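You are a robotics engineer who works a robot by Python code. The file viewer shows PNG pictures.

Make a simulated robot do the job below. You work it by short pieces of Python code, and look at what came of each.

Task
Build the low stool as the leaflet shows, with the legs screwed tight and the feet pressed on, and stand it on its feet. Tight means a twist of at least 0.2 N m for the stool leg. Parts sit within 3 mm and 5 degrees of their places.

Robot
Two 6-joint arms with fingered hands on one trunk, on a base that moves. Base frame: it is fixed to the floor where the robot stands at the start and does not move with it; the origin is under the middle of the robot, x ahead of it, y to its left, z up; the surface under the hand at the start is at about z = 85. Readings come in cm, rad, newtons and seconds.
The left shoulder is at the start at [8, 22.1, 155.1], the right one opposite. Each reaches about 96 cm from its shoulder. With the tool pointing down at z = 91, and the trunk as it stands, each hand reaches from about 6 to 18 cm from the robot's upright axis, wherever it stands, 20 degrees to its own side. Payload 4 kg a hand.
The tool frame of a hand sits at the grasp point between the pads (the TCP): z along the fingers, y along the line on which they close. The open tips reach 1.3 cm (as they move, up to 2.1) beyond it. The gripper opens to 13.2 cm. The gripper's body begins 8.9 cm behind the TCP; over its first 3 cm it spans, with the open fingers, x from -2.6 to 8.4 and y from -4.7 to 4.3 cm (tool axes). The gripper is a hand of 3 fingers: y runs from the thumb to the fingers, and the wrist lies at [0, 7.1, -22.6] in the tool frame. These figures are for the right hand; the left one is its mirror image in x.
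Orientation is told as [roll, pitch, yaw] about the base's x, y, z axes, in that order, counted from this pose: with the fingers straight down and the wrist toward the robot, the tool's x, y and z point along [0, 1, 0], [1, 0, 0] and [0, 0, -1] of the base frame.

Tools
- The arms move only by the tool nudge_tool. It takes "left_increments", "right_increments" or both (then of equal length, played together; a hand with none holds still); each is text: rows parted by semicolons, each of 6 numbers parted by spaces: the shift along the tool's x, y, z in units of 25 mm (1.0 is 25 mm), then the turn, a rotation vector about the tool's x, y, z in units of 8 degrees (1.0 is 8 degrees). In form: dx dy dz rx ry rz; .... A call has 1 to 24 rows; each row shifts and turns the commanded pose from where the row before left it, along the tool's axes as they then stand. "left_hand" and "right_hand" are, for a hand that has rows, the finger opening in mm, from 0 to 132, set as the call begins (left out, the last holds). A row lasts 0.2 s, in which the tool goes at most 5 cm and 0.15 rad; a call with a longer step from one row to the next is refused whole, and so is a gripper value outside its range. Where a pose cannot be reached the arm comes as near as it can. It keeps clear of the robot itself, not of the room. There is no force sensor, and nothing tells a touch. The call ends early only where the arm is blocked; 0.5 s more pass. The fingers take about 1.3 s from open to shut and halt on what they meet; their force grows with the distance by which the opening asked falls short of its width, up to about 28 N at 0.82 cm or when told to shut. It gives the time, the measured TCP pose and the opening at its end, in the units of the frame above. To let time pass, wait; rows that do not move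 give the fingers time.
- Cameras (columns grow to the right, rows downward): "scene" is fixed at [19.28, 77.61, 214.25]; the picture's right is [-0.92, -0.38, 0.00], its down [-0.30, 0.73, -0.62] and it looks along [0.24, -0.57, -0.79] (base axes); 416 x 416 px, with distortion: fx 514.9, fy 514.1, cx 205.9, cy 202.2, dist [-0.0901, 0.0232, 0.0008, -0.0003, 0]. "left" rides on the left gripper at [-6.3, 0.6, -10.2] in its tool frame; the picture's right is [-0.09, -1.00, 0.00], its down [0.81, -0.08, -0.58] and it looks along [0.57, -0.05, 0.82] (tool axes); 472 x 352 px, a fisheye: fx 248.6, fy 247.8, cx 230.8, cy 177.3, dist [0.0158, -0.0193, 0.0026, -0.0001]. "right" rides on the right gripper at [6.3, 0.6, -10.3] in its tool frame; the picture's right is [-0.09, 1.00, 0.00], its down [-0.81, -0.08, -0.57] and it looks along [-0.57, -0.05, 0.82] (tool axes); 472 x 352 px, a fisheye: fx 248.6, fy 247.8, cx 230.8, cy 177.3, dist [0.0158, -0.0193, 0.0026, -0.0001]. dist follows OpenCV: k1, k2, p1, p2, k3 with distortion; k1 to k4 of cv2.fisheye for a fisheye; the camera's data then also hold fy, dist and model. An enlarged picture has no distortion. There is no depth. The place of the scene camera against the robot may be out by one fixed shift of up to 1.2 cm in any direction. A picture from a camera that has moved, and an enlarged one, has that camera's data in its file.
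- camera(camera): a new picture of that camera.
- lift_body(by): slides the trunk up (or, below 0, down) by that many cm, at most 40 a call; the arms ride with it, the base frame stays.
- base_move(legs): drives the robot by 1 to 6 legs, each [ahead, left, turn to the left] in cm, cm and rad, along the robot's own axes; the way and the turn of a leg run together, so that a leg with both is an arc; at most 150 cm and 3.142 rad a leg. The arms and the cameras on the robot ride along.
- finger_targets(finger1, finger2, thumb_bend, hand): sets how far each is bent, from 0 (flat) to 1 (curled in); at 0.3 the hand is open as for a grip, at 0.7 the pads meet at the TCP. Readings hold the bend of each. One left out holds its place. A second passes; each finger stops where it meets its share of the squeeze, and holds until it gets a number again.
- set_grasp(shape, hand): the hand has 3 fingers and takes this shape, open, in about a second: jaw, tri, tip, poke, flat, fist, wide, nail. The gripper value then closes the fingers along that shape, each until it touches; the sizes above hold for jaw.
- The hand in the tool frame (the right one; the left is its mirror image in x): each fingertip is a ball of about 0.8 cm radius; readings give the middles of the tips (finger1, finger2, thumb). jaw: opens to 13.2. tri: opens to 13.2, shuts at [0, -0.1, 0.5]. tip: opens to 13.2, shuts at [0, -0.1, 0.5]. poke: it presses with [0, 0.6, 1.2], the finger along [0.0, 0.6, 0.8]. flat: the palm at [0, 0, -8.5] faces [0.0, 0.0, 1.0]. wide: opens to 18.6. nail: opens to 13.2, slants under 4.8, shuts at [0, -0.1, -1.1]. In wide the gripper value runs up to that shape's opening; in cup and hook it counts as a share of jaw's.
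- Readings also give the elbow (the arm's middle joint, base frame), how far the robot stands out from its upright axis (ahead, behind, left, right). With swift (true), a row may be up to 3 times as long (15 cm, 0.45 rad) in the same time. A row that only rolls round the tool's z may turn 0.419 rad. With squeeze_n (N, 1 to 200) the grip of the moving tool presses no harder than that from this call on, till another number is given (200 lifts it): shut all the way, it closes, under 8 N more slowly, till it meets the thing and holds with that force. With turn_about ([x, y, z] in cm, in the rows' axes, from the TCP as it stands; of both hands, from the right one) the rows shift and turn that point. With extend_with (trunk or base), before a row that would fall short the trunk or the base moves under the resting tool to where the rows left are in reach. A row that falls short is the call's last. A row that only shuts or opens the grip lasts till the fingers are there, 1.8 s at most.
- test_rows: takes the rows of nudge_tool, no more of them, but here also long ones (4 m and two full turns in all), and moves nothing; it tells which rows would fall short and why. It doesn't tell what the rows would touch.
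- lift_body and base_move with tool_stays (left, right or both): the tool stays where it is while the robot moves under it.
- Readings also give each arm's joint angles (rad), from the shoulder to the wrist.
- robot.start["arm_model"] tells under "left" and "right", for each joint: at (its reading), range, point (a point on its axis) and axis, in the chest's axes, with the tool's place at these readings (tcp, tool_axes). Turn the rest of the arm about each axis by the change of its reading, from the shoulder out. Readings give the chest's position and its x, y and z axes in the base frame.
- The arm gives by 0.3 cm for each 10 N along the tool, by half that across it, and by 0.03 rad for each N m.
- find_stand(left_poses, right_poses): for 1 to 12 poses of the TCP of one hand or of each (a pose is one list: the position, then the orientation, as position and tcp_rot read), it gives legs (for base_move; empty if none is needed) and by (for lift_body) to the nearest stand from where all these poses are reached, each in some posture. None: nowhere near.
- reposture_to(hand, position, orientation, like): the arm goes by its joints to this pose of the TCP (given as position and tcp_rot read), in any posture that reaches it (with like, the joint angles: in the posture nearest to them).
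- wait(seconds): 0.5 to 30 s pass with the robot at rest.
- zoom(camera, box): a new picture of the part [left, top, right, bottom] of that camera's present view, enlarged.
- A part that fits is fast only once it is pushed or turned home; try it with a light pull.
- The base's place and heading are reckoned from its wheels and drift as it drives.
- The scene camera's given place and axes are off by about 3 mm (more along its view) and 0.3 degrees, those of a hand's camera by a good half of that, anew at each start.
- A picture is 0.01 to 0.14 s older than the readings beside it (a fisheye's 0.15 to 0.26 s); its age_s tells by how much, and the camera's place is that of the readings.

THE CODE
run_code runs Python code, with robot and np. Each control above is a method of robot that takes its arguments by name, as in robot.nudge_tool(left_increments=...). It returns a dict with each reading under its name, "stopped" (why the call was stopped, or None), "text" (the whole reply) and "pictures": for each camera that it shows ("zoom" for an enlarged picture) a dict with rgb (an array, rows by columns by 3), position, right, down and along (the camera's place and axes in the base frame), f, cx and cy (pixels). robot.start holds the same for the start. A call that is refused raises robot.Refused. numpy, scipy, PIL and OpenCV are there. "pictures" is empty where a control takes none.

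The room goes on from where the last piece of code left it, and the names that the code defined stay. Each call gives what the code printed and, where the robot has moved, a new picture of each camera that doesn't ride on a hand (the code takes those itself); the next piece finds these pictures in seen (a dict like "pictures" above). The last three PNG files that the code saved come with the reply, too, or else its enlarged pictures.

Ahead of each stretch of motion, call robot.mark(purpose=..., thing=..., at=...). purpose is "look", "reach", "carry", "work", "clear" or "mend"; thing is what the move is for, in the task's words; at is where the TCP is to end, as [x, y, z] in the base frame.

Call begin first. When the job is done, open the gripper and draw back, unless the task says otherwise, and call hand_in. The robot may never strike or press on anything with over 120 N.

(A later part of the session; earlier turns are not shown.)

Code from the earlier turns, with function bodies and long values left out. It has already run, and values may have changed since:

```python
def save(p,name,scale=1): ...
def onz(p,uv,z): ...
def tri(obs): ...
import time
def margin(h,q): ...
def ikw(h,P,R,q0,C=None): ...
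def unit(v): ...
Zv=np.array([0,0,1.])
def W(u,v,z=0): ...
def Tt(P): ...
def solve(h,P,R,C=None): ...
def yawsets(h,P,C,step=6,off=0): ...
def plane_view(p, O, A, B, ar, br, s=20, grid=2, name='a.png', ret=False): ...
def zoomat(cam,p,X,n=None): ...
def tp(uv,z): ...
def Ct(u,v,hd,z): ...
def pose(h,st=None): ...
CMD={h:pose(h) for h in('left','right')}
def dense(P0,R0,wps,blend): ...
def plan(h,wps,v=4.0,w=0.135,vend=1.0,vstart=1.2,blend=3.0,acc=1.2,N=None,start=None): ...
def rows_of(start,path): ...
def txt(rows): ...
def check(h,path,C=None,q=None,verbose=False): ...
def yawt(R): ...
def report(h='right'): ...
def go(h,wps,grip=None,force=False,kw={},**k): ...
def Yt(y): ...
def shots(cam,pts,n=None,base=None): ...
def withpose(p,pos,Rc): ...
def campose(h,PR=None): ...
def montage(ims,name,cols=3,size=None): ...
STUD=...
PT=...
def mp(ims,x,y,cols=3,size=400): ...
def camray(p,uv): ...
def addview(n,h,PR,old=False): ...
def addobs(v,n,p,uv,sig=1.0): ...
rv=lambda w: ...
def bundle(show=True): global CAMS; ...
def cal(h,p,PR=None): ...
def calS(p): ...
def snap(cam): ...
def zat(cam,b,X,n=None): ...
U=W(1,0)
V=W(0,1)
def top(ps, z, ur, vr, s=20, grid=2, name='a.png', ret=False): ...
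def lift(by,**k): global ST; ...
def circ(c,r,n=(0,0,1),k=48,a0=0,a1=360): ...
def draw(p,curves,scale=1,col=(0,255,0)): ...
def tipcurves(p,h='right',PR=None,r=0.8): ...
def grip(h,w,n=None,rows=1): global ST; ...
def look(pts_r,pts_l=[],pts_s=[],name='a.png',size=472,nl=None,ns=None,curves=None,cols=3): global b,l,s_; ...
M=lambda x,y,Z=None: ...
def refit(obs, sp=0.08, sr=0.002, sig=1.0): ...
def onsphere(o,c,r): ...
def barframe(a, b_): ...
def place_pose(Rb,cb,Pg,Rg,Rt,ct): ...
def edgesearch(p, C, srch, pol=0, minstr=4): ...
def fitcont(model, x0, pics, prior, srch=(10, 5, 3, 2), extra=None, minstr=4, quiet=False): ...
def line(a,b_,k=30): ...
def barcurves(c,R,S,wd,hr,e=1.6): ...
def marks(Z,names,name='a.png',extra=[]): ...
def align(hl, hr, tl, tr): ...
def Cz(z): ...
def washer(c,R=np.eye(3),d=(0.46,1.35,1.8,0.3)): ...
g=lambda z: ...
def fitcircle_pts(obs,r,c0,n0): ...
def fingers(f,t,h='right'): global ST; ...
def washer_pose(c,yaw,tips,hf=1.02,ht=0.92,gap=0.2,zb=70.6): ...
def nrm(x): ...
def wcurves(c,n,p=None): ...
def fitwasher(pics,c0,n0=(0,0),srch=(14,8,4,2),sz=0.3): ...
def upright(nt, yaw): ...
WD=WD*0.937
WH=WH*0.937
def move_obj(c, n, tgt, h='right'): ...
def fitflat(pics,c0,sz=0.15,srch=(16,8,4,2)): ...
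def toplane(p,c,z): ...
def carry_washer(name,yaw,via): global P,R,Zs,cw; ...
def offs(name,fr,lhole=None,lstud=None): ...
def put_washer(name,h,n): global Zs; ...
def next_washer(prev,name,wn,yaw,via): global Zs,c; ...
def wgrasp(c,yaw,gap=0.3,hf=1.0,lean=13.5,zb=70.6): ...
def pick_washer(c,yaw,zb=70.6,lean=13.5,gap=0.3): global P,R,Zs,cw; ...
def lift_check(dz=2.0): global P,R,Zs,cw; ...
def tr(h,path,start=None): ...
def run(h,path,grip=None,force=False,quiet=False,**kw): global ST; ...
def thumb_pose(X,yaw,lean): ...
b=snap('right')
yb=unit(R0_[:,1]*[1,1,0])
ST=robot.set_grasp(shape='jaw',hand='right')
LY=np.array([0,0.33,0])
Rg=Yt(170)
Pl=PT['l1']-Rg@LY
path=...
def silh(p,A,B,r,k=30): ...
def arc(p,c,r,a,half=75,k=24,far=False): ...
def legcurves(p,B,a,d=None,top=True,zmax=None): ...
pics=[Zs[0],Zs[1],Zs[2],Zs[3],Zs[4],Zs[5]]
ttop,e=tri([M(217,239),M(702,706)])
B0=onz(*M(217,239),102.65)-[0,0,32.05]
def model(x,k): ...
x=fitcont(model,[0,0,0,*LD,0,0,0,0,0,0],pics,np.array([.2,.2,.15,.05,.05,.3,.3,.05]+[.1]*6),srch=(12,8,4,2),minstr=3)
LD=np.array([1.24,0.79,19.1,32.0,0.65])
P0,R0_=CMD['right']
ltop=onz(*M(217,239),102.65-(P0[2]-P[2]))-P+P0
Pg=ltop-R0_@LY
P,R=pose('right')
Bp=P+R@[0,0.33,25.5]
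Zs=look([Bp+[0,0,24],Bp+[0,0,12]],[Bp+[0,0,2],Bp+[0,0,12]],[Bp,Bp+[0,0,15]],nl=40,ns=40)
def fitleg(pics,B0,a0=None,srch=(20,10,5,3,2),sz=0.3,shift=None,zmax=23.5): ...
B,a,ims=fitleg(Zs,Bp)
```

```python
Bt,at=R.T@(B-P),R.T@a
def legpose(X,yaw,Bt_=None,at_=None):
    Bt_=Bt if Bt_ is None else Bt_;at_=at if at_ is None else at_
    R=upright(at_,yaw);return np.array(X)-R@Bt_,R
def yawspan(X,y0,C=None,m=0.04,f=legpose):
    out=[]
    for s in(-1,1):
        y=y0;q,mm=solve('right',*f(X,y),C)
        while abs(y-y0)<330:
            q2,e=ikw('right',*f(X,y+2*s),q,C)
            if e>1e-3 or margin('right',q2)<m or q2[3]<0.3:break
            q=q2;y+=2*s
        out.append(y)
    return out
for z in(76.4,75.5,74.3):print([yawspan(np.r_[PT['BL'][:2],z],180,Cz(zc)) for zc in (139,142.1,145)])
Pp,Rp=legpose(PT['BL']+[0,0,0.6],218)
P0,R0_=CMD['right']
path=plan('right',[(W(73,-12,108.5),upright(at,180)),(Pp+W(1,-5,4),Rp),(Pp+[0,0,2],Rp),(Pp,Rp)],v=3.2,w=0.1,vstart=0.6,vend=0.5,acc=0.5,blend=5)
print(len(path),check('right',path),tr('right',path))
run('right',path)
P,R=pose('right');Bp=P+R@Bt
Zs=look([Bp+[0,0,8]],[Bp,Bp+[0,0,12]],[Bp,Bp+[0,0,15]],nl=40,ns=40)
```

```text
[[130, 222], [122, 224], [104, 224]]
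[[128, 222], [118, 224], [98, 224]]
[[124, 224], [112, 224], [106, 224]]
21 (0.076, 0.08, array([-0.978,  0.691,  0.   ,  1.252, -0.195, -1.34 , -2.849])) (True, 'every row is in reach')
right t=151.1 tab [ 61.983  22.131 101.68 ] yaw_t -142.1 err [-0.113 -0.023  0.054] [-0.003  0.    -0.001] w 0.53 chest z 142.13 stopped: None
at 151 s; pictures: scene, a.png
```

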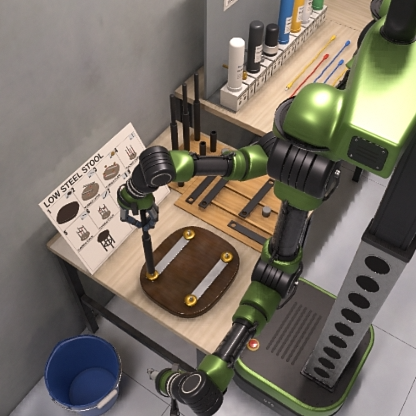

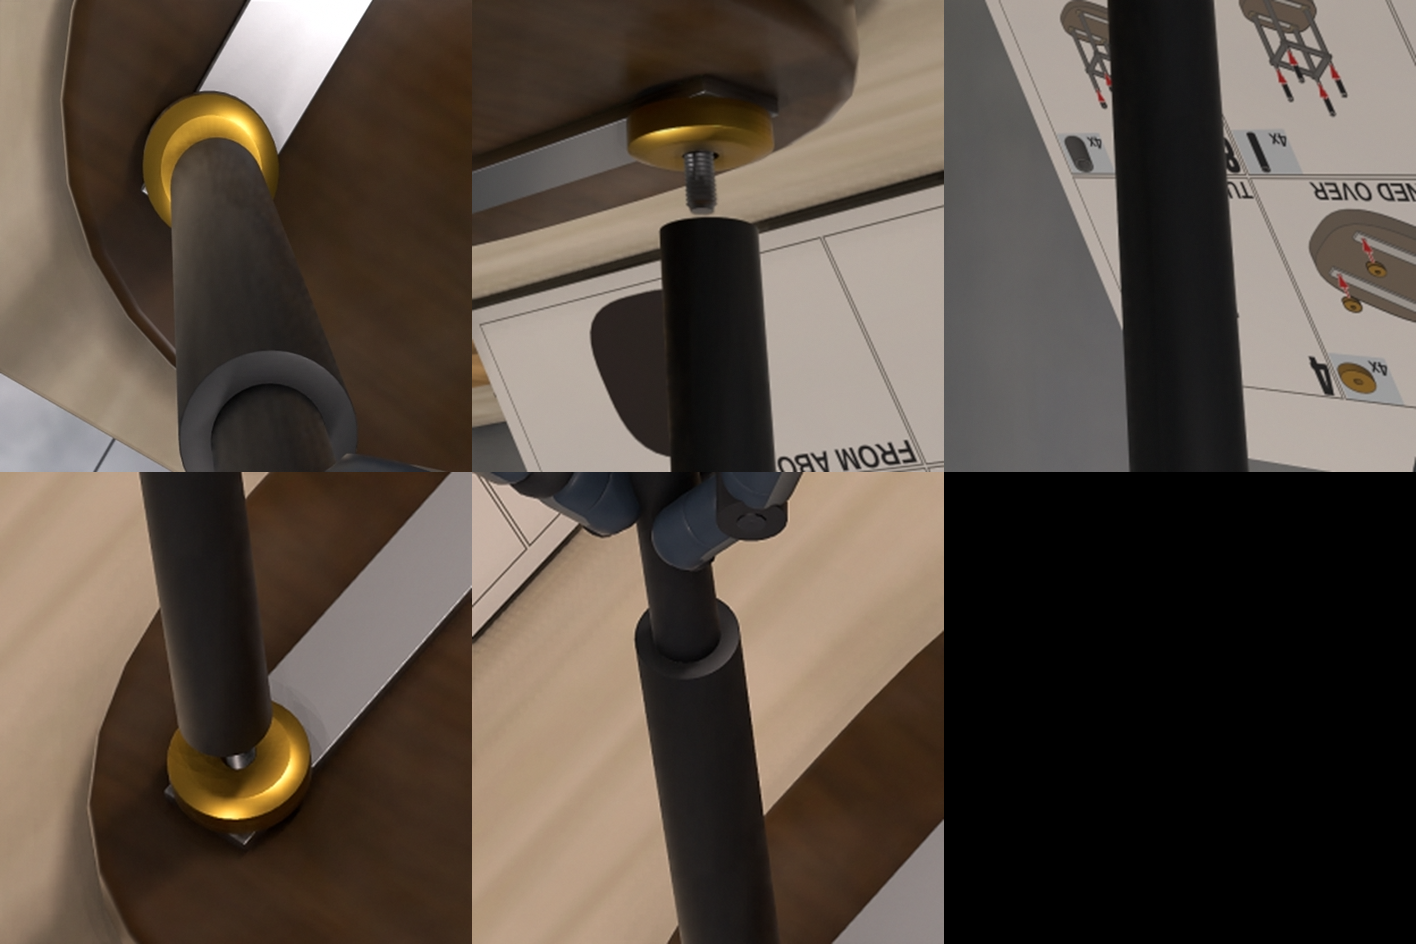

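```python
def camkind(p):
    z=p['position']
    if z[2]>200:return 2
    return 0 if np.linalg.norm(z-campose('right')[0])<2 else 1
def visible(p,C,B,a):
    # mask of points not hidden behind the leg
    o=p['position'];d=C-o;L_=np.linalg.norm(d,axis=1);d=d/L_[:,None]
    w=o-B;dp=d-np.outer(d@a,a);wp=w-a*(w@a);A_=(dp*dp).sum(1);Bq=dp@wp;Cq=wp@wp-(LD[0]+0.12)**2;disc=Bq*Bq-A_*Cq
    t0=(-Bq-np.sqrt(np.maximum(disc,0)))/A_;t1=(-Bq+np.sqrt(np.maximum(disc,0)))/A_
    h0=w@a+t0*(d@a);h1=w@a+np.minimum(t1,L_)*(d@a)
    return ~((disc>0)&(t0<L_)&(np.maximum(h0,h1)>-0.15)&(np.minimum(h0,h1)<LD[2]))
def runs(C,m,minlen=4):
    out=[];i=0
    while i<len(m):
        if m[i]:
            j=i
            while j<len(m) and m[j]:j+=1
            if j-i>=minlen:out.append((i,j))
            i=j
        else:i+=1
    return out
def fit_leg_on(name,pics,B0,a0=Zv,srch=(14,8,4,2),stud=True,zmax=22.5,show='a.png',sB=0.4):
    S=PT[name];wz=S[2]-1.52;kinds=[camkind(p) for p in pics]
    ax=lambda x:unit(a0+x[3]*U+x[4]*V)
    def parts(x,k):
        p=pics[k];sh=x[8+3*kinds[k]:11+3*kinds[k]];cw=np.r_[S[:2],wz]+x[5:8]+sh
        cs=wcurves(cw,Zv,p)[1:]
        if kinds[k]==1:
            cs=[arc(p,cw-Zv*WD[3],WD[2],Zv,80,40),arc(p,cw-Zv*WH,WD[2],Zv,80,40)]+silh(p,cw-Zv*WH*0.95,cw-Zv*0.25,WD[2],8)
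            if stud: cs+=silh(p,S+sh-Zv*1.3,S+sh-Zv*0.25,0.385,14)
        return legcurves(p,B0+x[:3]+sh,ax(x),top=False,zmax=zmax),cs
    x=np.zeros(17);pr=np.array([sB,sB,sB,.03,.03,.05,.05,.08]+[.12]*9)
    for sr in (srch[:2],srch[2:]):
        masks=[[runs(C,visible(pics[k],C,B0+x[:3],ax(x))) for C in parts(x,k)[1]] for k in range(len(pics))]
        def model(x_,k):
            a_,b_=parts(x_,k);return a_+[C[i:j] for C,rs in zip(b_,masks[k]) for i,j in rs]
        xs=x.copy()
        x=fitcont(model,xs,pics,pr*100,srch=sr,minstr=3,extra=lambda x_:x_/pr*2,quiet=sr==srch[:2])
    if show: montage([draw(dict(p,rgb=g(p)),model(x,k),472/p['rgb'].shape[0]) for k,p in enumerate(pics)],show,size=472)
    B=B0+x[:3];print('leg-stud',Tt(B-S),'axis',Tt(ax(x)),'washer',Tt(x[5:8]),'gap %.3f'%(B[2]-wz-x[7]),'shifts',Tt(x[8:].reshape(3,3)).round(2).tolist())
    return B,ax(x),x
B,a,x=fit_leg_on('BL',Zs,PT['BL']+W(0.15,0.1,0.55))
```

```text
fit {0: (298, 0.97), 1: (187, 0.26), 2: (69, 0.51), 3: (257, 0.31), 4: (228, 0.2)}
leg-stud [0.054 0.218 0.516] axis [-0.015  0.003  1.   ] washer [-0.011  0.074  0.006] gap 2.030 shifts [[0.05, -0.21, -0.22], [-0.11, -0.04, 0.18], [-0.06, -0.01, 0.1]]
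at 151 s; pictures: a.png
```

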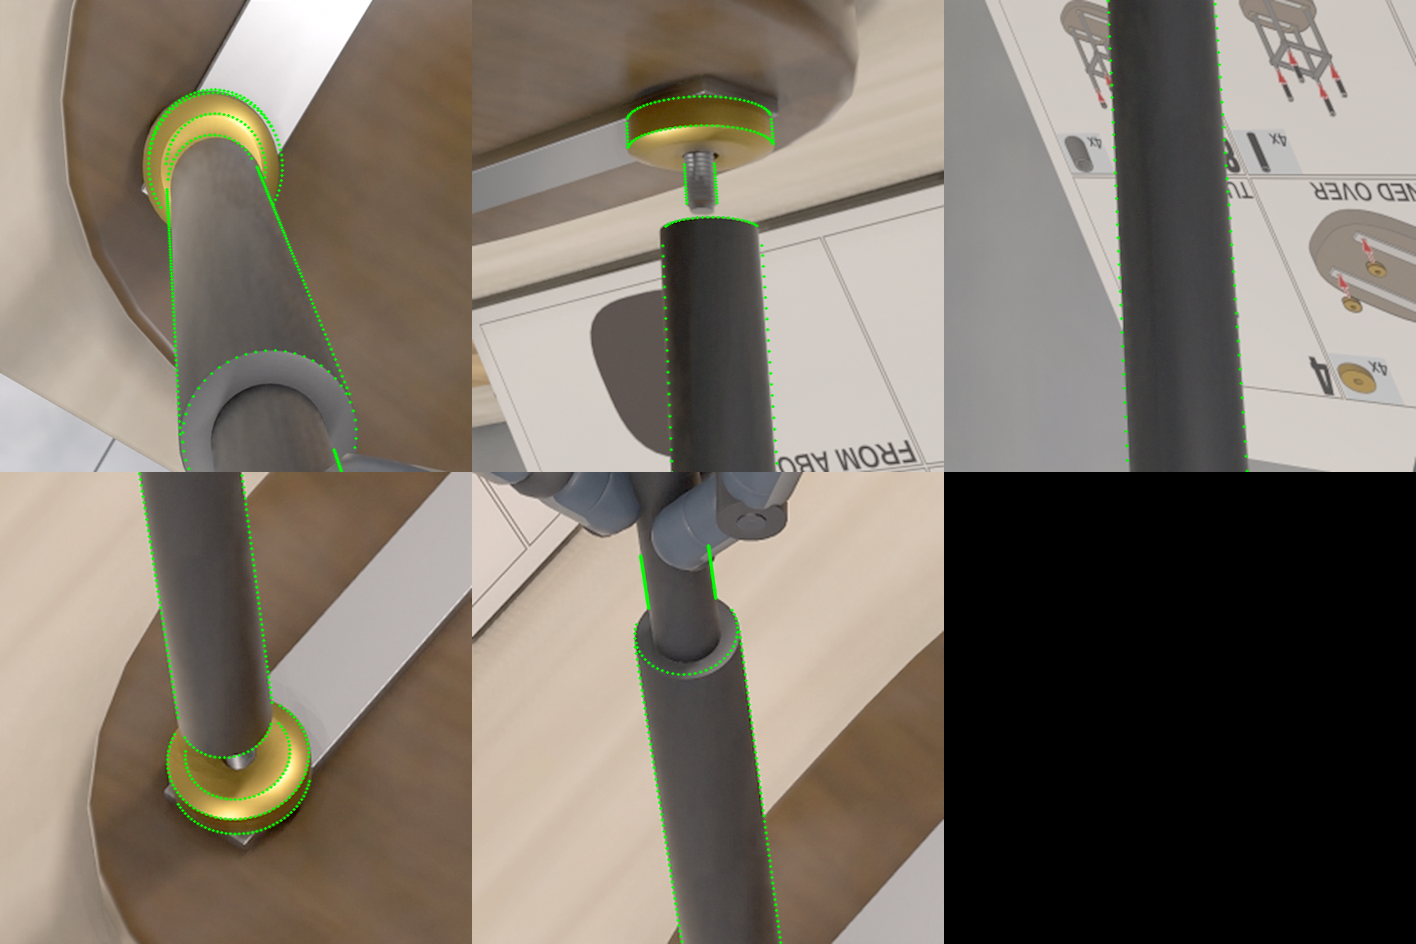

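```python
def fit_leg_on(name,pics,B0,a0=Zv,srch=(14,8,4,2),stud=True,zmax=22.5,show='a.png',sB=0.4,S=None):
    S=PT[name] if S is None else S;wz=S[2]-1.52;kinds=[camkind(p) for p in pics]
    ax=lambda x:unit(a0+x[3]*U+x[4]*V)
    def parts(x,k):
        p=pics[k];kk=kinds[k];sh=x[8+3*kk:11+3*kk];cw=np.r_[S[:2],wz]+x[5:8]+sh
        cs=wcurves(cw,Zv,p)[1:]
        if kk==1:
            cs=[arc(p,cw-Zv*WD[3],WD[2],Zv,80,40),arc(p,cw-Zv*WH,WD[2],Zv,80,40)]+silh(p,cw-Zv*WH*0.95,cw-Zv*0.25,WD[2],8)
            if stud: cs+=silh(p,S+sh-Zv*1.3,S+sh-Zv*0.25,0.385,14)
        return legcurves(p,B0+x[:3]+sh,unit(ax(x)+x[17+2*kk]*U+x[18+2*kk]*V),top=False,zmax=zmax),cs
    x=np.zeros(23);pr=np.array([sB,sB,sB,.03,.03,.04,.04,.08]+[.15]*9+[.006,.006,.003,.003,.002,.002])
    for sr in (srch[:2],srch[1:]):
        masks=[[runs(C,visible(pics[k],C,B0+x[:3],ax(x))) for C in parts(x,k)[1]] for k in range(len(pics))]
        def model(x_,k):
            a_,b_=parts(x_,k);return a_+[C[i:j] for C,rs in zip(b_,masks[k]) for i,j in rs]
        x=fitcont(model,x.copy(),pics,pr*100,srch=sr,minstr=3,extra=lambda x_:np.repeat(x_/pr*0.4,12),quiet=len(sr)==2)
    if show: montage([draw(dict(p,rgb=g(p)),model(x,k),472/p['rgb'].shape[0]) for k,p in enumerate(pics)],show,size=472)
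    B=B0+x[:3];print('leg-stud',Tt(B-S),'axis',Tt(ax(x)),'washer',Tt(x[5:8]),'gap %.3f'%(B[2]-wz-x[7]),'shifts',Tt(x[8:17].reshape(3,3)).round(2).tolist(),x[17:])
    return B,ax(x),x
t0=time.time();B,a,x=fit_leg_on('BL',Zs,PT['BL']+W(0.1,0.15,0.52));print(time.time()-t0)
```

```text
fit {0: (285, 0.28), 1: (187, 0.34), 2: (70, 0.28), 3: (254, 0.3), 4: (212, 0.19)}
leg-stud [0.053 0.167 0.539] axis [-0.003 -0.007  1.   ] washer [0.007 0.007 0.019] gap 2.040 shifts [[-0.04, -0.18, -0.11], [-0.01, -0.13, 0.1], [-0.07, 0.07, 0.09]] [-0.005  0.011  0.001  0.003  0.    -0.002]
31.2646484375
at 151 s; pictures: a.png
```

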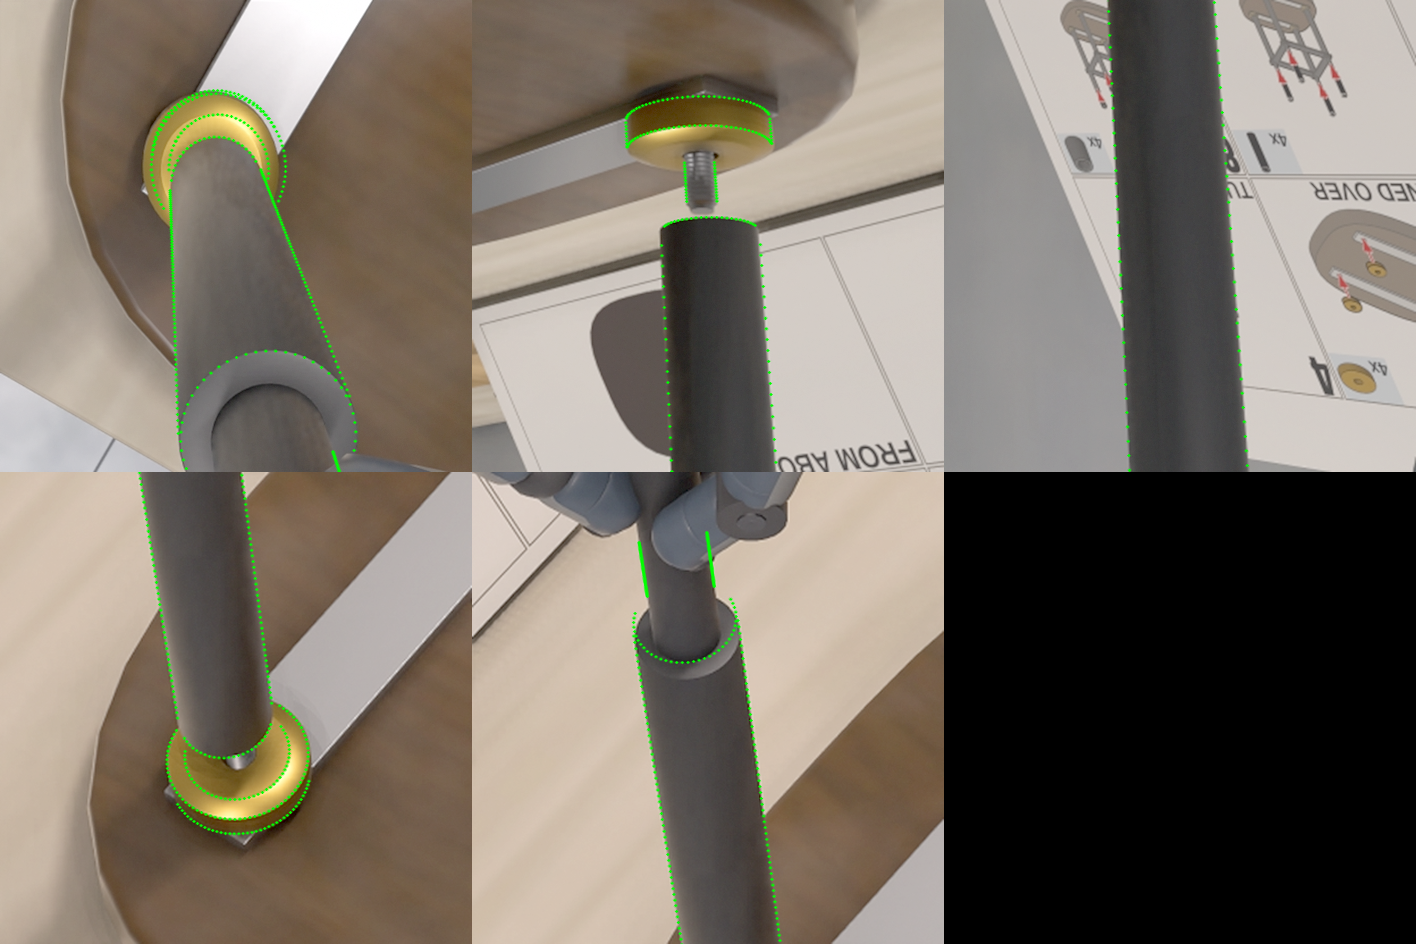

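```python
Zold=Zs
Zs=look([Bp+[0,0,8]],[Bp,Bp+[0,0,12]],[Bp,Bp+[0,0,15]],nl=40,ns=40)
montage([Zold[0],Zold[1],Zold[3],Zs[0],Zs[1],Zs[3]],'a.png',size=472)
print([float(np.abs(a_['rgb'].astype(int)-b_['rgb']).mean()) for a_,b_ in zip(Zold,Zs)])
```

```text
[10.382413758019727, 2.2760222158383607, 6.724983242363305, 0.8106990415433925, 0.8081276195759369]
at 151 s; pictures: a.png
```

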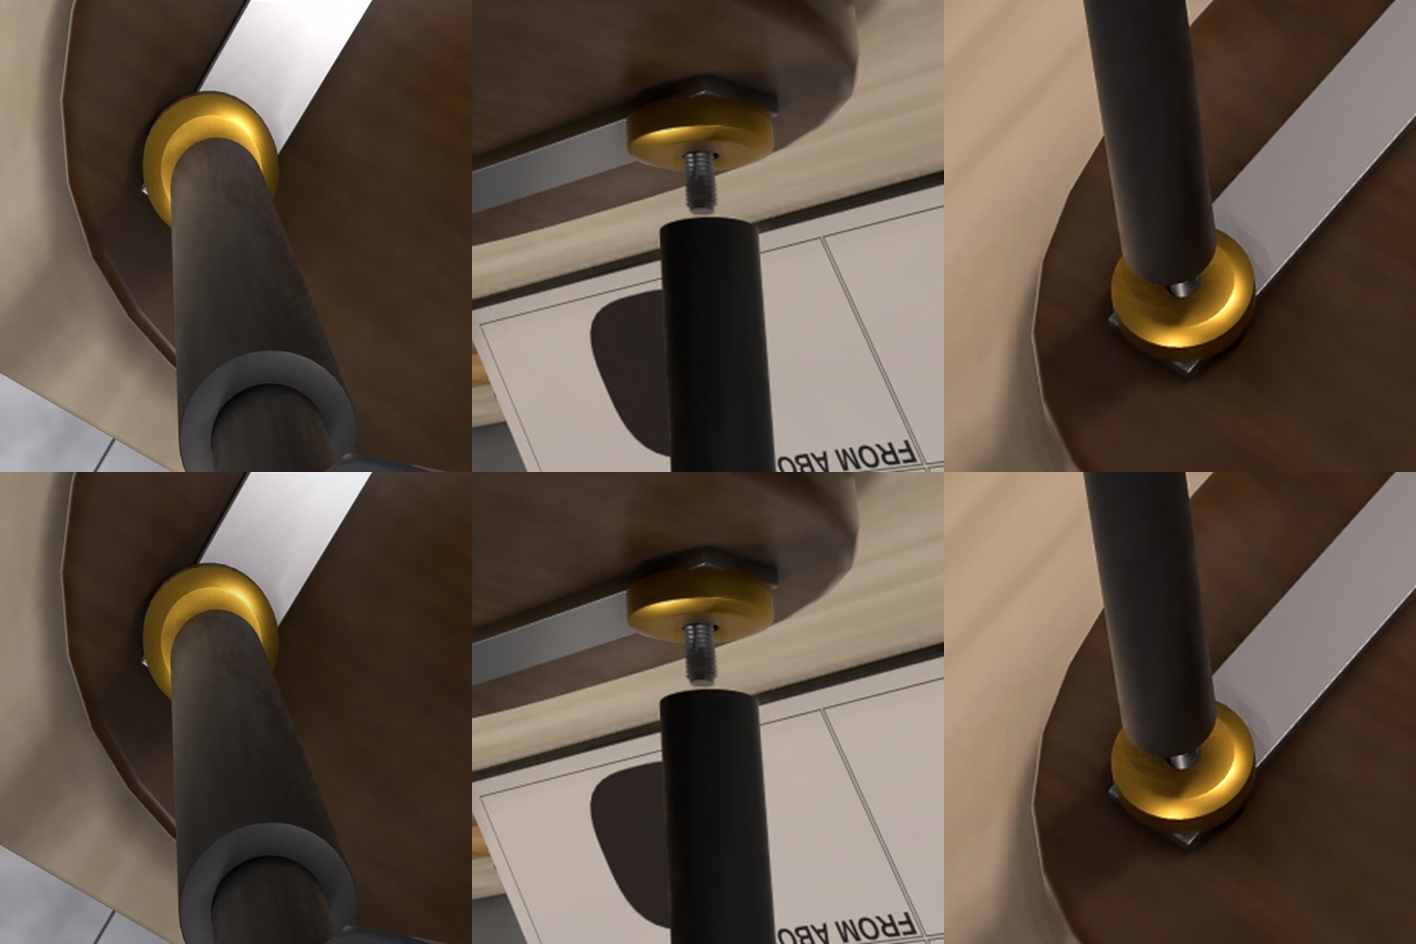

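```python
def sepfit(name,p,B0,a0,gapz,extra_pics=[]):
    S=PT[name];w0=np.r_[S[:2],S[2]-1.52]
    def wparts(x):
        cw=w0+x[:3]
        if camkind(p)==1: return [arc(p,cw-Zv*WD[3],WD[2],Zv,80,40),arc(p,cw-Zv*WH,WD[2],Zv,80,40)]+silh(p,cw-Zv*WH*0.95,cw-Zv*0.25,WD[2],8)
        return wcurves(cw,Zv,p)[1:]
    masks=[runs(C,visible(p,C,B0,a0)) for C in wparts(np.zeros(3))]
    mw=lambda x,k:[C[i:j] for C,rs in zip(wparts(x),masks) for i,j in rs]
    xw=fitcont(mw,np.zeros(3),[p],np.array([.3,.3,.3 if camkind(p)==1 else .01]),srch=(14,8,4,2),minstr=3)
    ax=lambda x:unit(a0+x[3]*U+x[4]*V);pp=[p]+extra_pics
    ml=lambda x,k:legcurves(pp[k],B0+xw+x[:3],ax(x),top=False,zmax=21.5)
    xl=fitcont(ml,np.zeros(5),pp,np.array([.3,.3,.3 if camkind(p)==1 else .003,.02,.02]),srch=(14,8,4,2),minstr=3)
    print('washer shift',Tt(xw),'leg-washer',Tt(B0+xl[:3]-w0),'axis',Tt(ax(xl)))
    return draw(dict(p,rgb=g(p)),mw(xw,0)+ml(xl,0),700/p['rgb'].shape[0])
B0=PT['BL']+W(0.05,0.1,0.52)
ims=[sepfit('BL',Zs[0],B0,Zv,2.04),sepfit('BL',Zs[1],B0,Zv,2.04,[Zs[2]]),sepfit('BL',Zs[3],B0,Zv,2.04,[Zs[4]])]
montage(ims,'a.png',size=700,cols=2)
```

```text
fit {0: (133, 0.36)}
fit {0: (208, 0.25)}
washer shift [ 0.148 -0.065  0.002] leg-washer [-0.138  0.048  2.04 ] axis [-0.007  0.003  1.   ]
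fit {0: (93, 0.24)}
fit {0: (66, 0.2), 1: (69, 0.04)}
washer shift [-0.343  0.256  0.297] leg-washer [ 0.321 -0.193  1.883] axis [-0.009  0.005  1.   ]
fit {0: (147, 0.26)}
fit {0: (109, 0.25), 1: (225, 0.24)}
washer shift [-0.039  0.014  0.   ] leg-washer [0.093 0.171 2.04 ] axis [-0.004 -0.01   1.   ]
at 151 s; pictures: a.png
```

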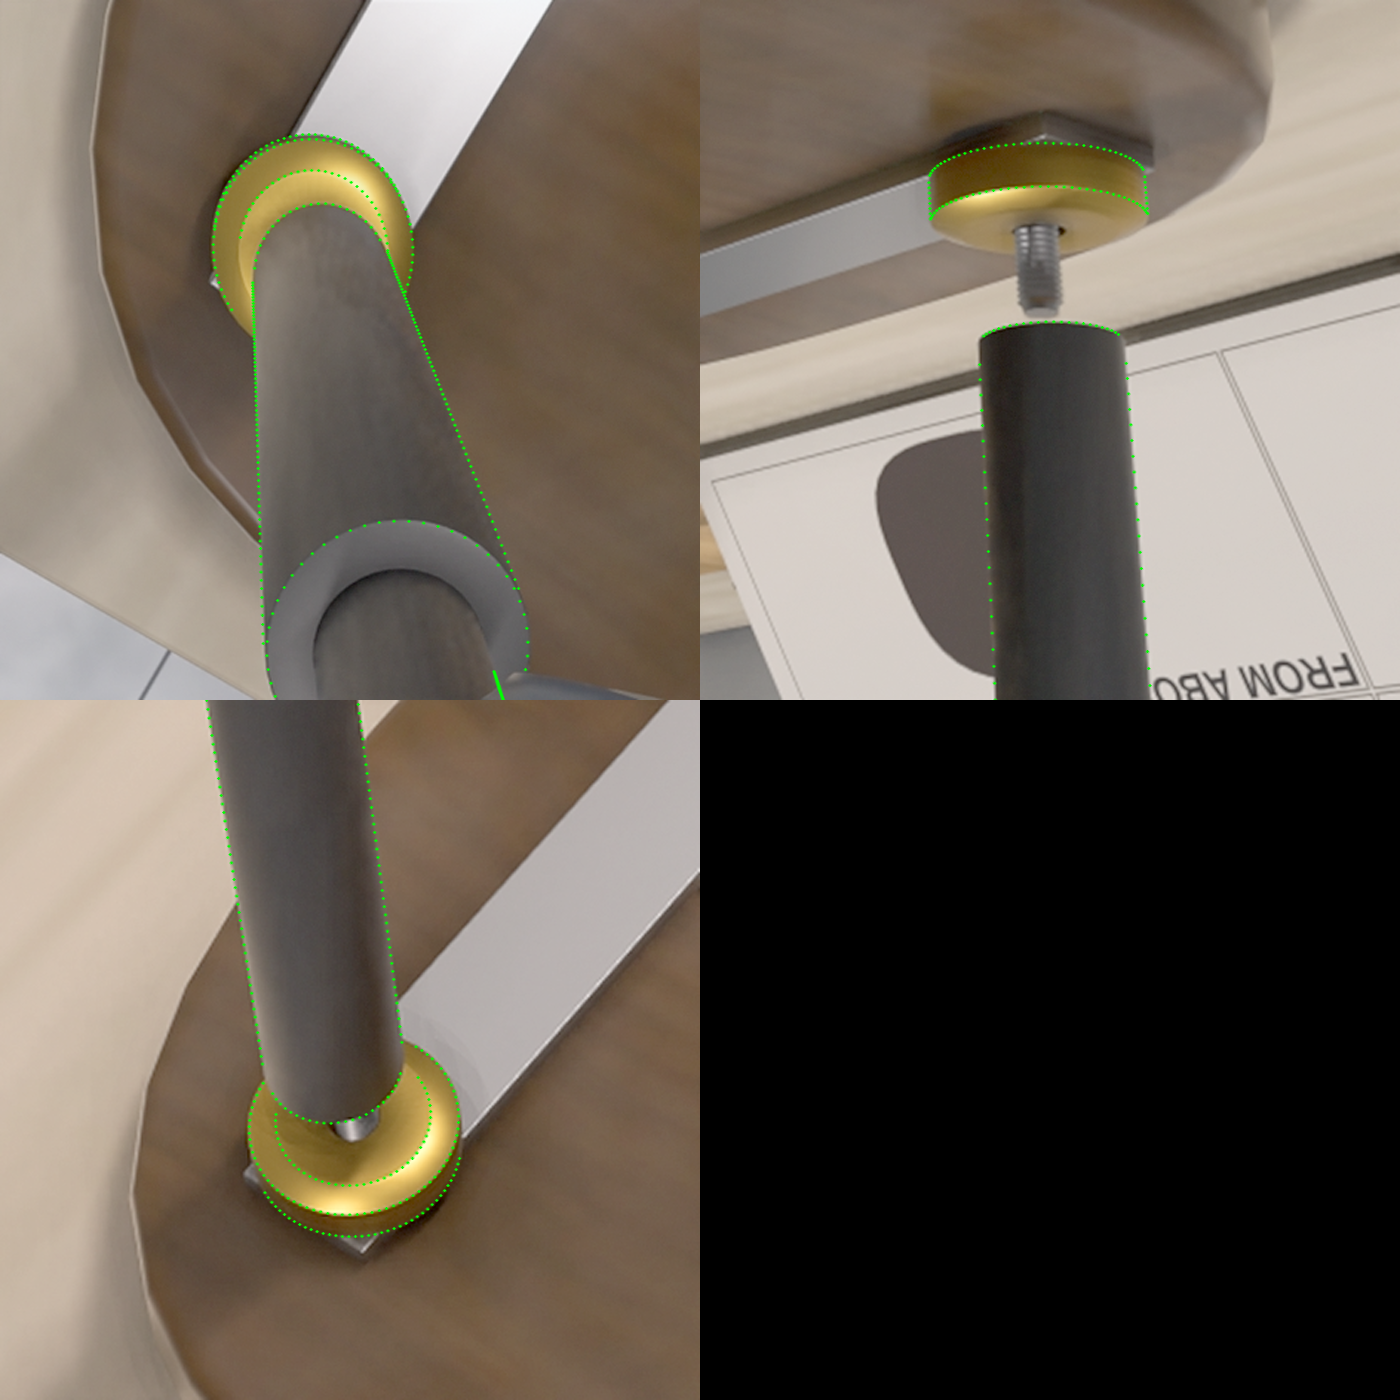

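```python
ST=robot.wait(seconds=1.0)
Zs=look([Bp+[0,0,8]],[Bp,Bp+[0,0,12]],[Bp,Bp+[0,0,15]],nl=40,ns=40)
ims=[sepfit('BL',Zs[0],B0,Zv,2.04),sepfit('BL',Zs[1],B0,Zv,2.04,[Zs[2]]),sepfit('BL',Zs[3],B0,Zv,2.04,[Zs[4]])]
montage(ims,'a.png',size=472)
```

```text
fit {0: (134, 0.43)}
fit {0: (215, 0.24)}
washer shift [ 0.018 -0.143  0.002] leg-washer [0.204 0.115 2.04 ] axis [-0.015  0.004  1.   ]
fit {0: (92, 0.24)}
fit {0: (68, 0.21), 1: (70, 0.19)}
washer shift [-0.336  0.25   0.307] leg-washer [ 0.506 -0.212  1.66 ] axis [-0.018  0.007  1.   ]
fit {0: (148, 0.25)}
fit {0: (113, 0.24), 1: (232, 0.01)}
washer shift [-0.038  0.015  0.   ] leg-washer [0.03  0.275 2.04 ] axis [-0.019  0.003  1.   ]
at 152 s; pictures: scene, a.png
```

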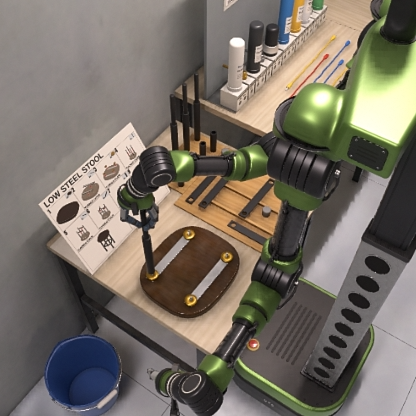

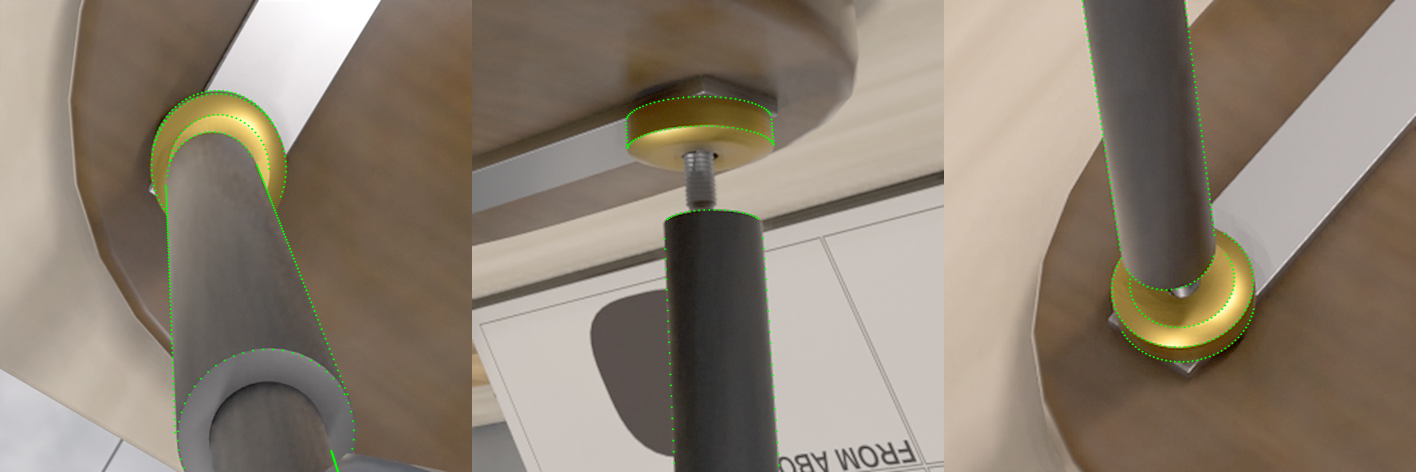

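```python
B=PT['BL']+W(0.18,0.14,0.28);a=unit(W(-0.016,0.004,1))
P,R=pose('right');P0,R0_=CMD['right']
Bt,at=R0_.T@(B-P0),R0_.T@a;print(Bt,at)
S=PT['BL']
go('right',[legpose(S+[0,0,0.2],218),legpose(S+[0,0,-0.75],218)],v=0.35,w=0.02,vstart=0.2,vend=0.3,blend=0.02,acc=0.2)
def settle(t=0.5):
    global ST
    ST=robot.wait(seconds=t)
settle();report();print(ST['right_fingertips'])
Zs=look([S+[0,0,8]],[S,S+[0,0,12]],[S,S+[0,0,15]],nl=40,ns=40)
```

```text
[-0.173 -1.348 25.495] [-0.001  0.075 -0.997]
right t=153.2 tab [ 62.28   22.081 101.22 ] yaw_t -142.1 err [-0.045  0.17   0.629] [ 0.001 -0.009 -0.001] w 0.59 chest z 142.27 stopped: None
right t=153.7 tab [ 62.17   22.119 101.28 ] yaw_t -142.1 err [-0.155  0.208  0.689] [ 0.001 -0.009 -0.001] w 0.59 chest z 142.25 stopped: None
[[1.18, 1.07, 0.58], [-1.23, 0.96, 0.52], [-0.02, -0.85, 0.3]]
at 154 s; pictures: scene, a.png
```

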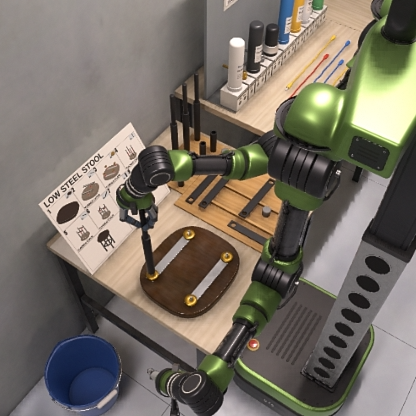

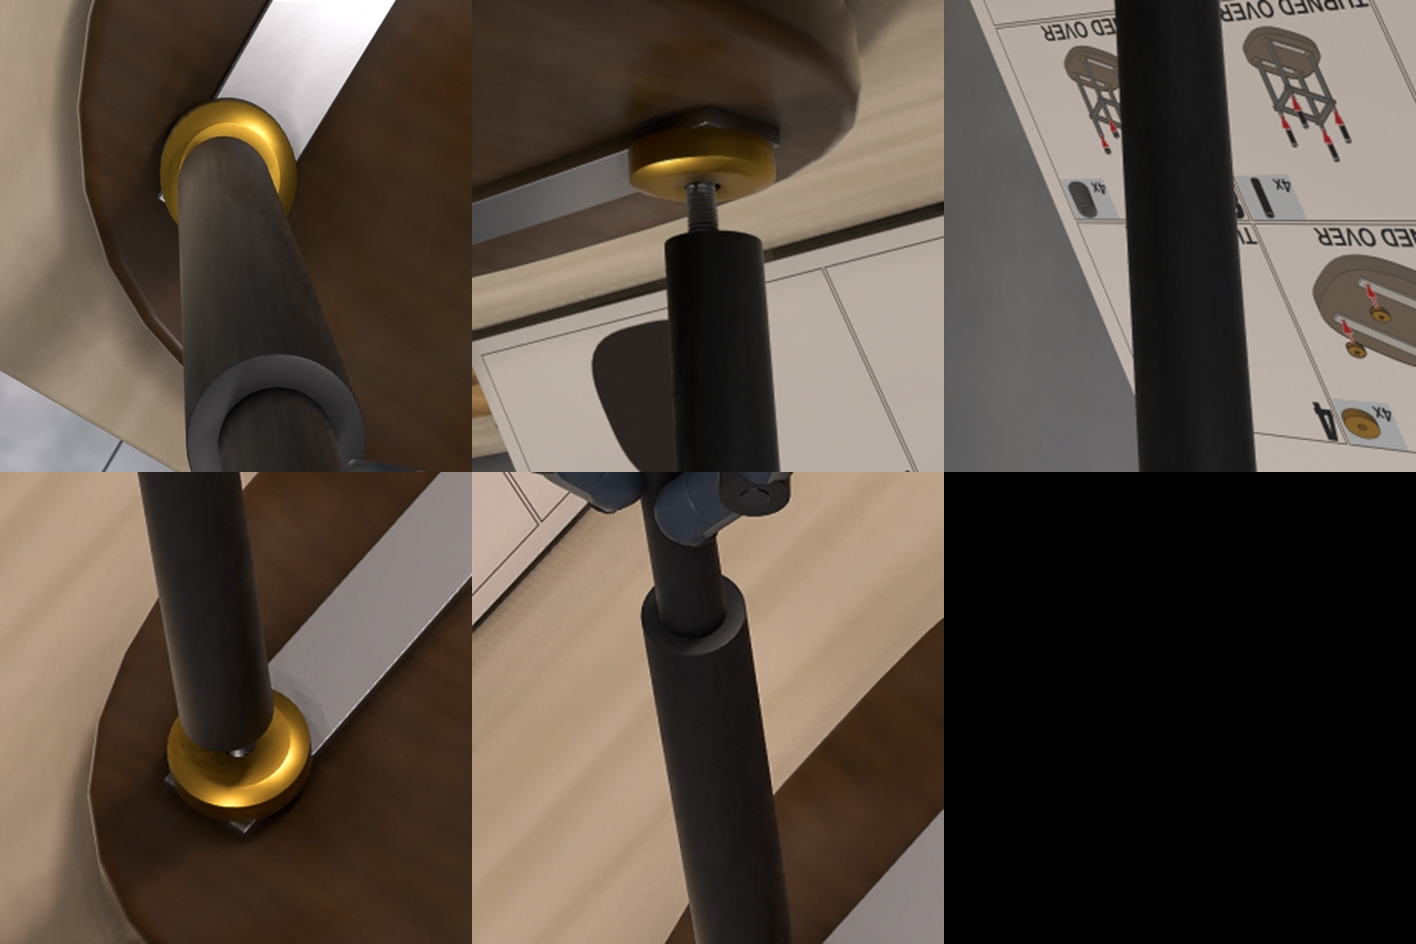

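```python
B0=S+W(0.15,0.15,0.0)
ims=[sepfit('BL',Zs[0],B0,Zv,1.5),sepfit('BL',Zs[1],B0,Zv,1.5,[Zs[2]]),sepfit('BL',Zs[3],B0,Zv,1.5,[Zs[4]])]
```

```text
fit {0: (127, 0.42)}
fit {0: (212, 0.25)}
washer shift [-0.111 -0.075  0.002] leg-washer [0.198 0.063 1.52 ] axis [-0.005  0.004  1.   ]
fit {0: (93, 0.23)}
fit {0: (64, 0.23), 1: (71, 0.04)}
washer shift [-0.305  0.317  0.427] leg-washer [ 0.526 -0.271  1.362] axis [-0.002  0.001  1.   ]
fit {0: (147, 0.27)}
fit {0: (109, 0.25), 1: (242, 0.02)}
washer shift [-0.042  0.015  0.001] leg-washer [0.167 0.094 1.52 ] axis [-0.006  0.003  1.   ]
at 154 s; pictures: none, as the robot has not moved
```

```python
robot.mark(purpose='mend',thing='first leg',at=CMD['right'][0].tolist())
P0,R0_=CMD['right']
go('right',[(P0+[0,0,1.0],R0_)],v=0.6)
settle();report()
def legoff(name,gap=1.8,B0=None,show=True):
    global Zs
    S=PT[name];Zs=look([S+[0,0,8]],[S,S+[0,0,12]],[S,S+[0,0,15]],nl=40,ns=40)
    B0=S+[0,0,gap-1.52] if B0 is None else B0
    ims=[sepfit(name,Zs[0],B0,Zv,gap),sepfit(name,Zs[1],B0,Zv,gap,[Zs[2]]),sepfit(name,Zs[3],B0,Zv,gap,[Zs[4]])]
    montage(ims,'a.png',size=472)
legoff('BL',1.8,S+W(0.1,0.05,0.28))
```

```text
right t=154.6 tab [ 62.246  22.002 101.64 ] yaw_t -142.1 err [-0.079  0.091  0.049] [-0.006 -0.008 -0.   ] w 0.59 chest z 142.09 stopped: None
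right t=155.1 tab [ 62.273  22.018 101.67 ] yaw_t -142.1 err [-0.052  0.108  0.079] [-0.006 -0.008 -0.   ] w 0.59 chest z 142.1 stopped: None
fit {0: (130, 0.44)}
fit {0: (226, 0.25)}
washer shift [ 0.13  -0.142  0.002] leg-washer [0.215 0.017 1.8  ] axis [-0.011  0.005  1.   ]
fit {0: (92, 0.25)}
fit {0: (64, 0.24), 1: (72, 0.02)}
washer shift [-0.278  0.181  0.209] leg-washer [ 0.717 -0.426  1.621] axis [-0.014  0.006  1.   ]
fit {0: (149, 0.28)}
fit {0: (106, 0.25), 1: (245, 0.03)}
washer shift [-0.042  0.014  0.   ] leg-washer [0.219 0.063 1.8  ] axis [-0.011 -0.     1.   ]
at 155 s; pictures: scene, a.png
```

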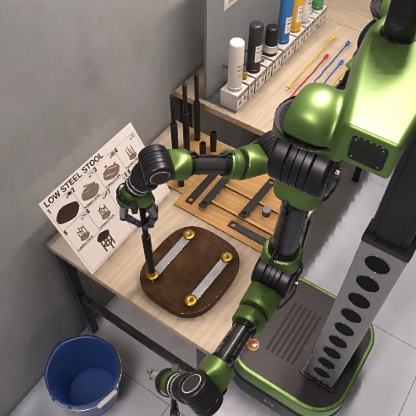

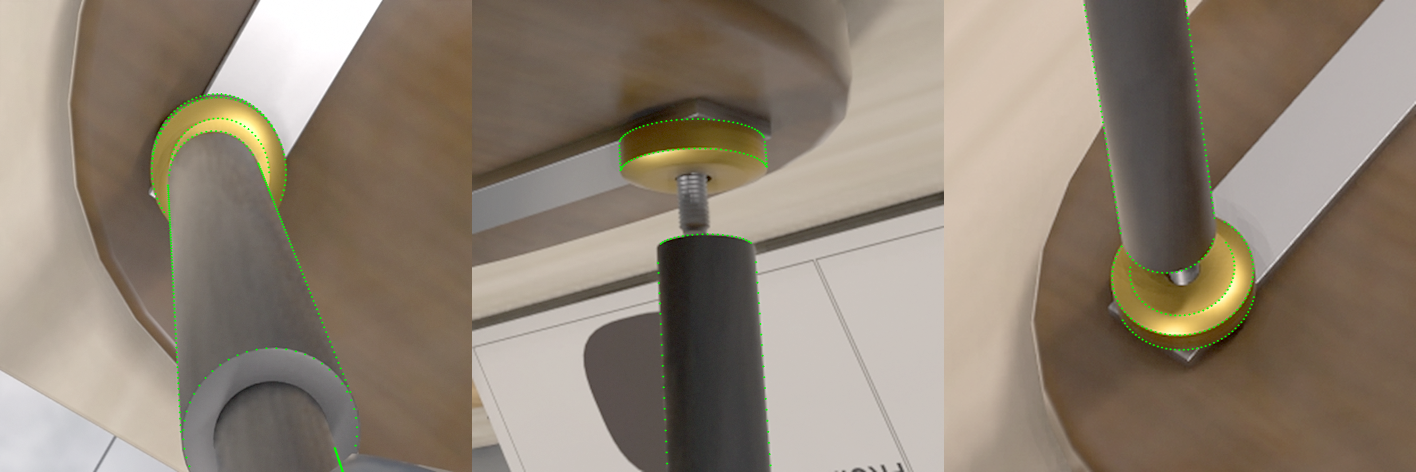

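```python
P0,R0_=CMD['right']
go('right',[(P0+W(-0.19,-0.04,0),R0_)],v=0.6)
settle();report()
legoff('BL',1.8,S+W(0.0,0.0,0.28))
```

```text
right t=155.7 tab [ 62.035  22.029 101.76 ] yaw_t -142.1 err [-0.099  0.158  0.169] [-0.006 -0.008 -0.   ] w 0.59 chest z 142.1 stopped: None
right t=156.2 tab [ 62.026  22.027 101.75 ] yaw_t -142.1 err [-0.109  0.156  0.159] [-0.006 -0.008 -0.   ] w 0.59 chest z 142.1 stopped: None
fit {0: (131, 0.53)}
fit {0: (216, 0.27)}
washer shift [ 0.072 -0.075  0.002] leg-washer [ 0.004 -0.042  1.801] axis [-0.011  0.006  1.   ]
fit {0: (93, 0.21)}
fit {0: (63, 0.22), 1: (72, 0.22)}
washer shift [-0.233  0.141  0.19 ] leg-washer [ 0.403 -0.431  1.714] axis [-0.01   0.004  1.   ]
fit {0: (147, 0.26)}
fit {0: (107, 0.25), 1: (244, 0.01)}
washer shift [-0.041  0.017  0.   ] leg-washer [ 0.035 -0.029  1.8  ] axis [-0.01 -0.    1.  ]
at 156 s; pictures: scene, a.png
```

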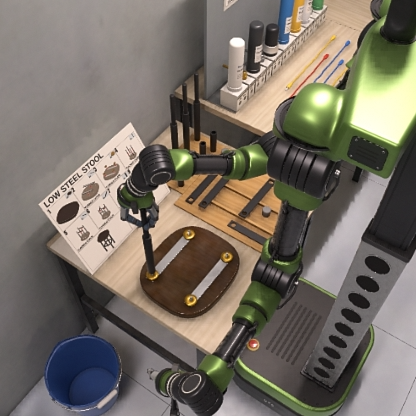

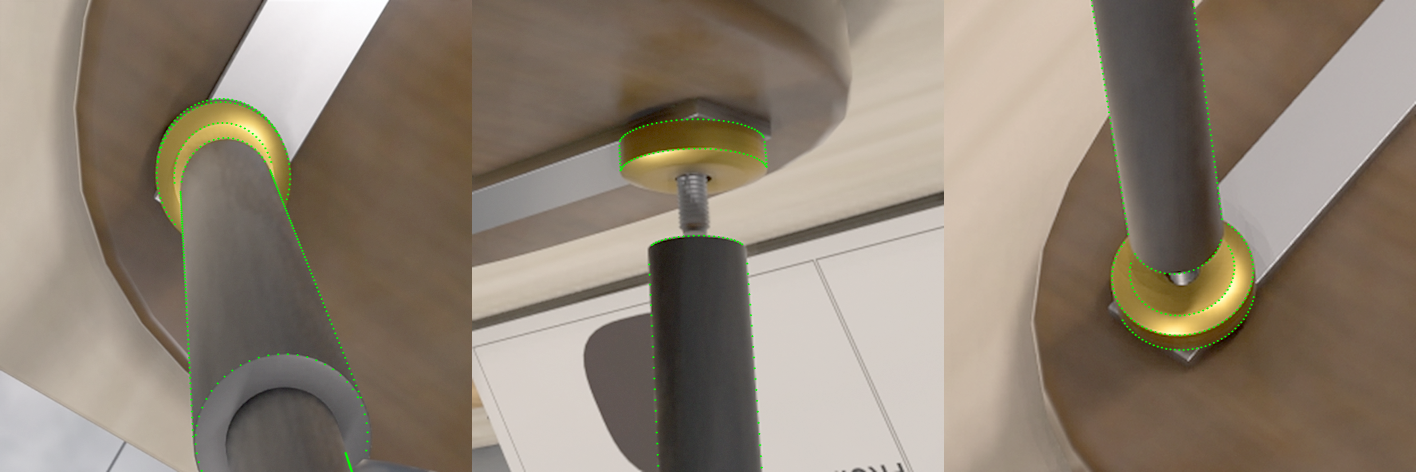

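```python
robot.mark(purpose='carry',thing='first leg',at=(CMD['right'][0]-[0,0,0.8]).tolist())
P0,R0_=CMD['right']
go('right',[(P0+W(0,0.02,-0.8),R0_)],v=0.3)
settle();report()
legoff('BL',1.2)
```

```text
right t=157.1 tab [ 62.19   22.072 101.31 ] yaw_t -142.0 err [0.055 0.181 0.519] [ 0.    -0.007  0.001] w 0.62 chest z 142.23 stopped: None
right t=157.6 tab [ 62.245  22.053 101.31 ] yaw_t -142.0 err [0.11  0.162 0.519] [ 0.    -0.007  0.001] w 0.62 chest z 142.22 stopped: None
fit {0: (131, 0.51)}
fit {0: (215, 0.47)}
washer shift [ 0.135 -0.069  0.002] leg-washer [0.079 0.051 1.201] axis [-0.01   0.005  1.   ]
fit {0: (93, 0.23)}
fit {0: (65, 0.25), 1: (70, 0.03)}
washer shift [-0.24   0.152  0.227] leg-washer [ 0.517 -0.367  1.328] axis [-0.016  0.008  1.   ]
fit {0: (147, 0.26)}
fit {0: (110, 0.24), 1: (240, 0.24)}
washer shift [-0.039  0.019  0.001] leg-washer [ 0.186 -0.046  1.2  ] axis [-0.009  0.     1.   ]
at 158 s; pictures: scene, a.png
```

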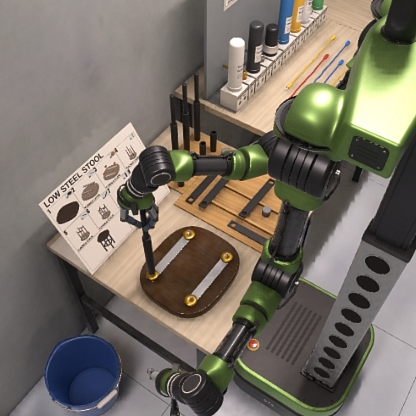

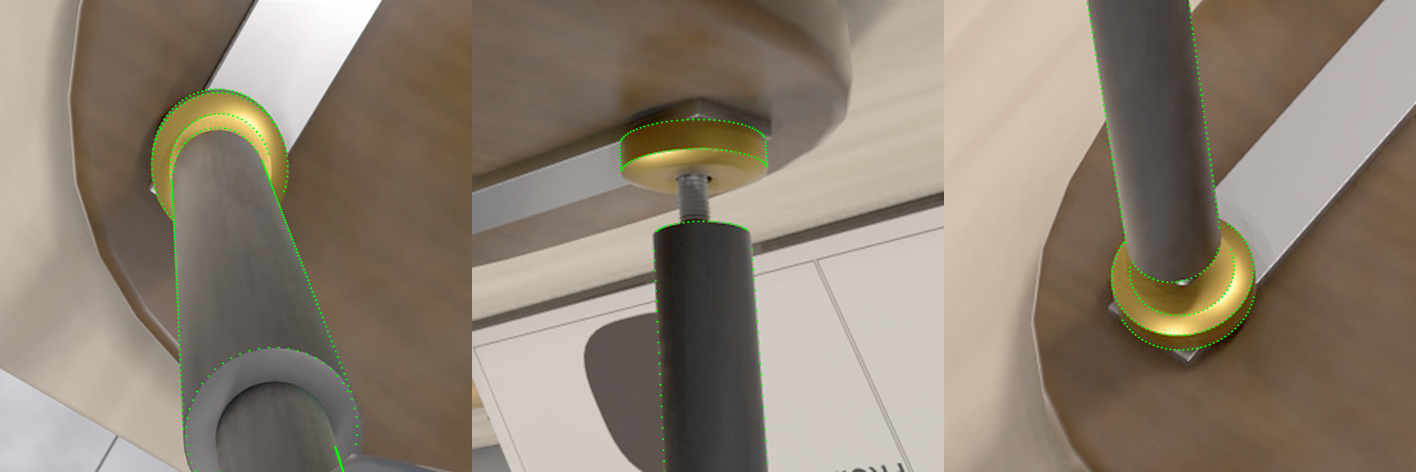

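```python
P,R=pose('right');Bw=S+W(0.214,-0.018,-0.08);aw=unit(W(-0.01,0.005,1))
Bt,at=R.T@(Bw-P),R.T@aw;print(Bt,at,Bt+at*25.4)
BIAS=W(-0.02,0.12,0.08)
def arcpath(X0,X1,y0,y1,step=8.2,ease=True):
    n=int(np.ceil(abs(y1-y0)/step));f=np.arange(1,n+1)/n
    return [legpose(np.array(X0)+(np.array(X1)-X0)*t,y0+(y1-y0)*t) for t in f]
X0=S+[0,0,-0.08-0.3]-BIAS
path=arcpath(X0,X0-[0,0,0.05],218,124)
print(Tt(path[0][0]-CMD['right'][0]),check('right',path))
robot.mark(purpose='work',thing='first leg',at=path[-1][0].tolist())
run('right',path);settle();report()
legoff('BL',1.3)
```

```text
[ 0.034 -1.346 25.542] [-0.007  0.075 -0.997] [-0.147  0.552  0.213]
[ 0.199 -0.143  0.132] (0.069, 0.14, array([-1.015,  0.907,  0.   ,  0.826, -0.608, -1.938, -1.315]))
right t=160.5 tab [ 61.813  21.103 100.82 ] yaw_t 124.1 err [-0.15   0.064 -0.057] [ 0.001 -0.001  0.001] w 0.58 chest z 142.1 stopped: None
right t=161.0 tab [ 61.825  21.095 100.82 ] yaw_t 124.2 err [-0.138  0.056 -0.057] [0.    0.    0.003] w 0.58 chest z 142.1 stopped: None
fit {0: (132, 0.45)}
fit {0: (217, 0.25)}
washer shift [0.129 0.04  0.002] leg-washer [-0.15  -0.065  1.3  ] axis [-0.011 -0.007  1.   ]
fit {0: (92, 0.23)}
fit {0: (69, 0.24), 1: (72, 0.23)}
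washer shift [-0.196  0.092  0.172] leg-washer [ 0.178 -0.313  0.993] axis [-0.015  0.001  1.   ]
fit {0: (144, 0.26)}
fit {0: (112, 0.24), 1: (236, 0.06)}
washer shift [-0.039  0.019  0.   ] leg-washer [-0.194  0.052  1.3  ] axis [-0.014 -0.004  1.   ]
at 161 s; pictures: scene, a.png
```

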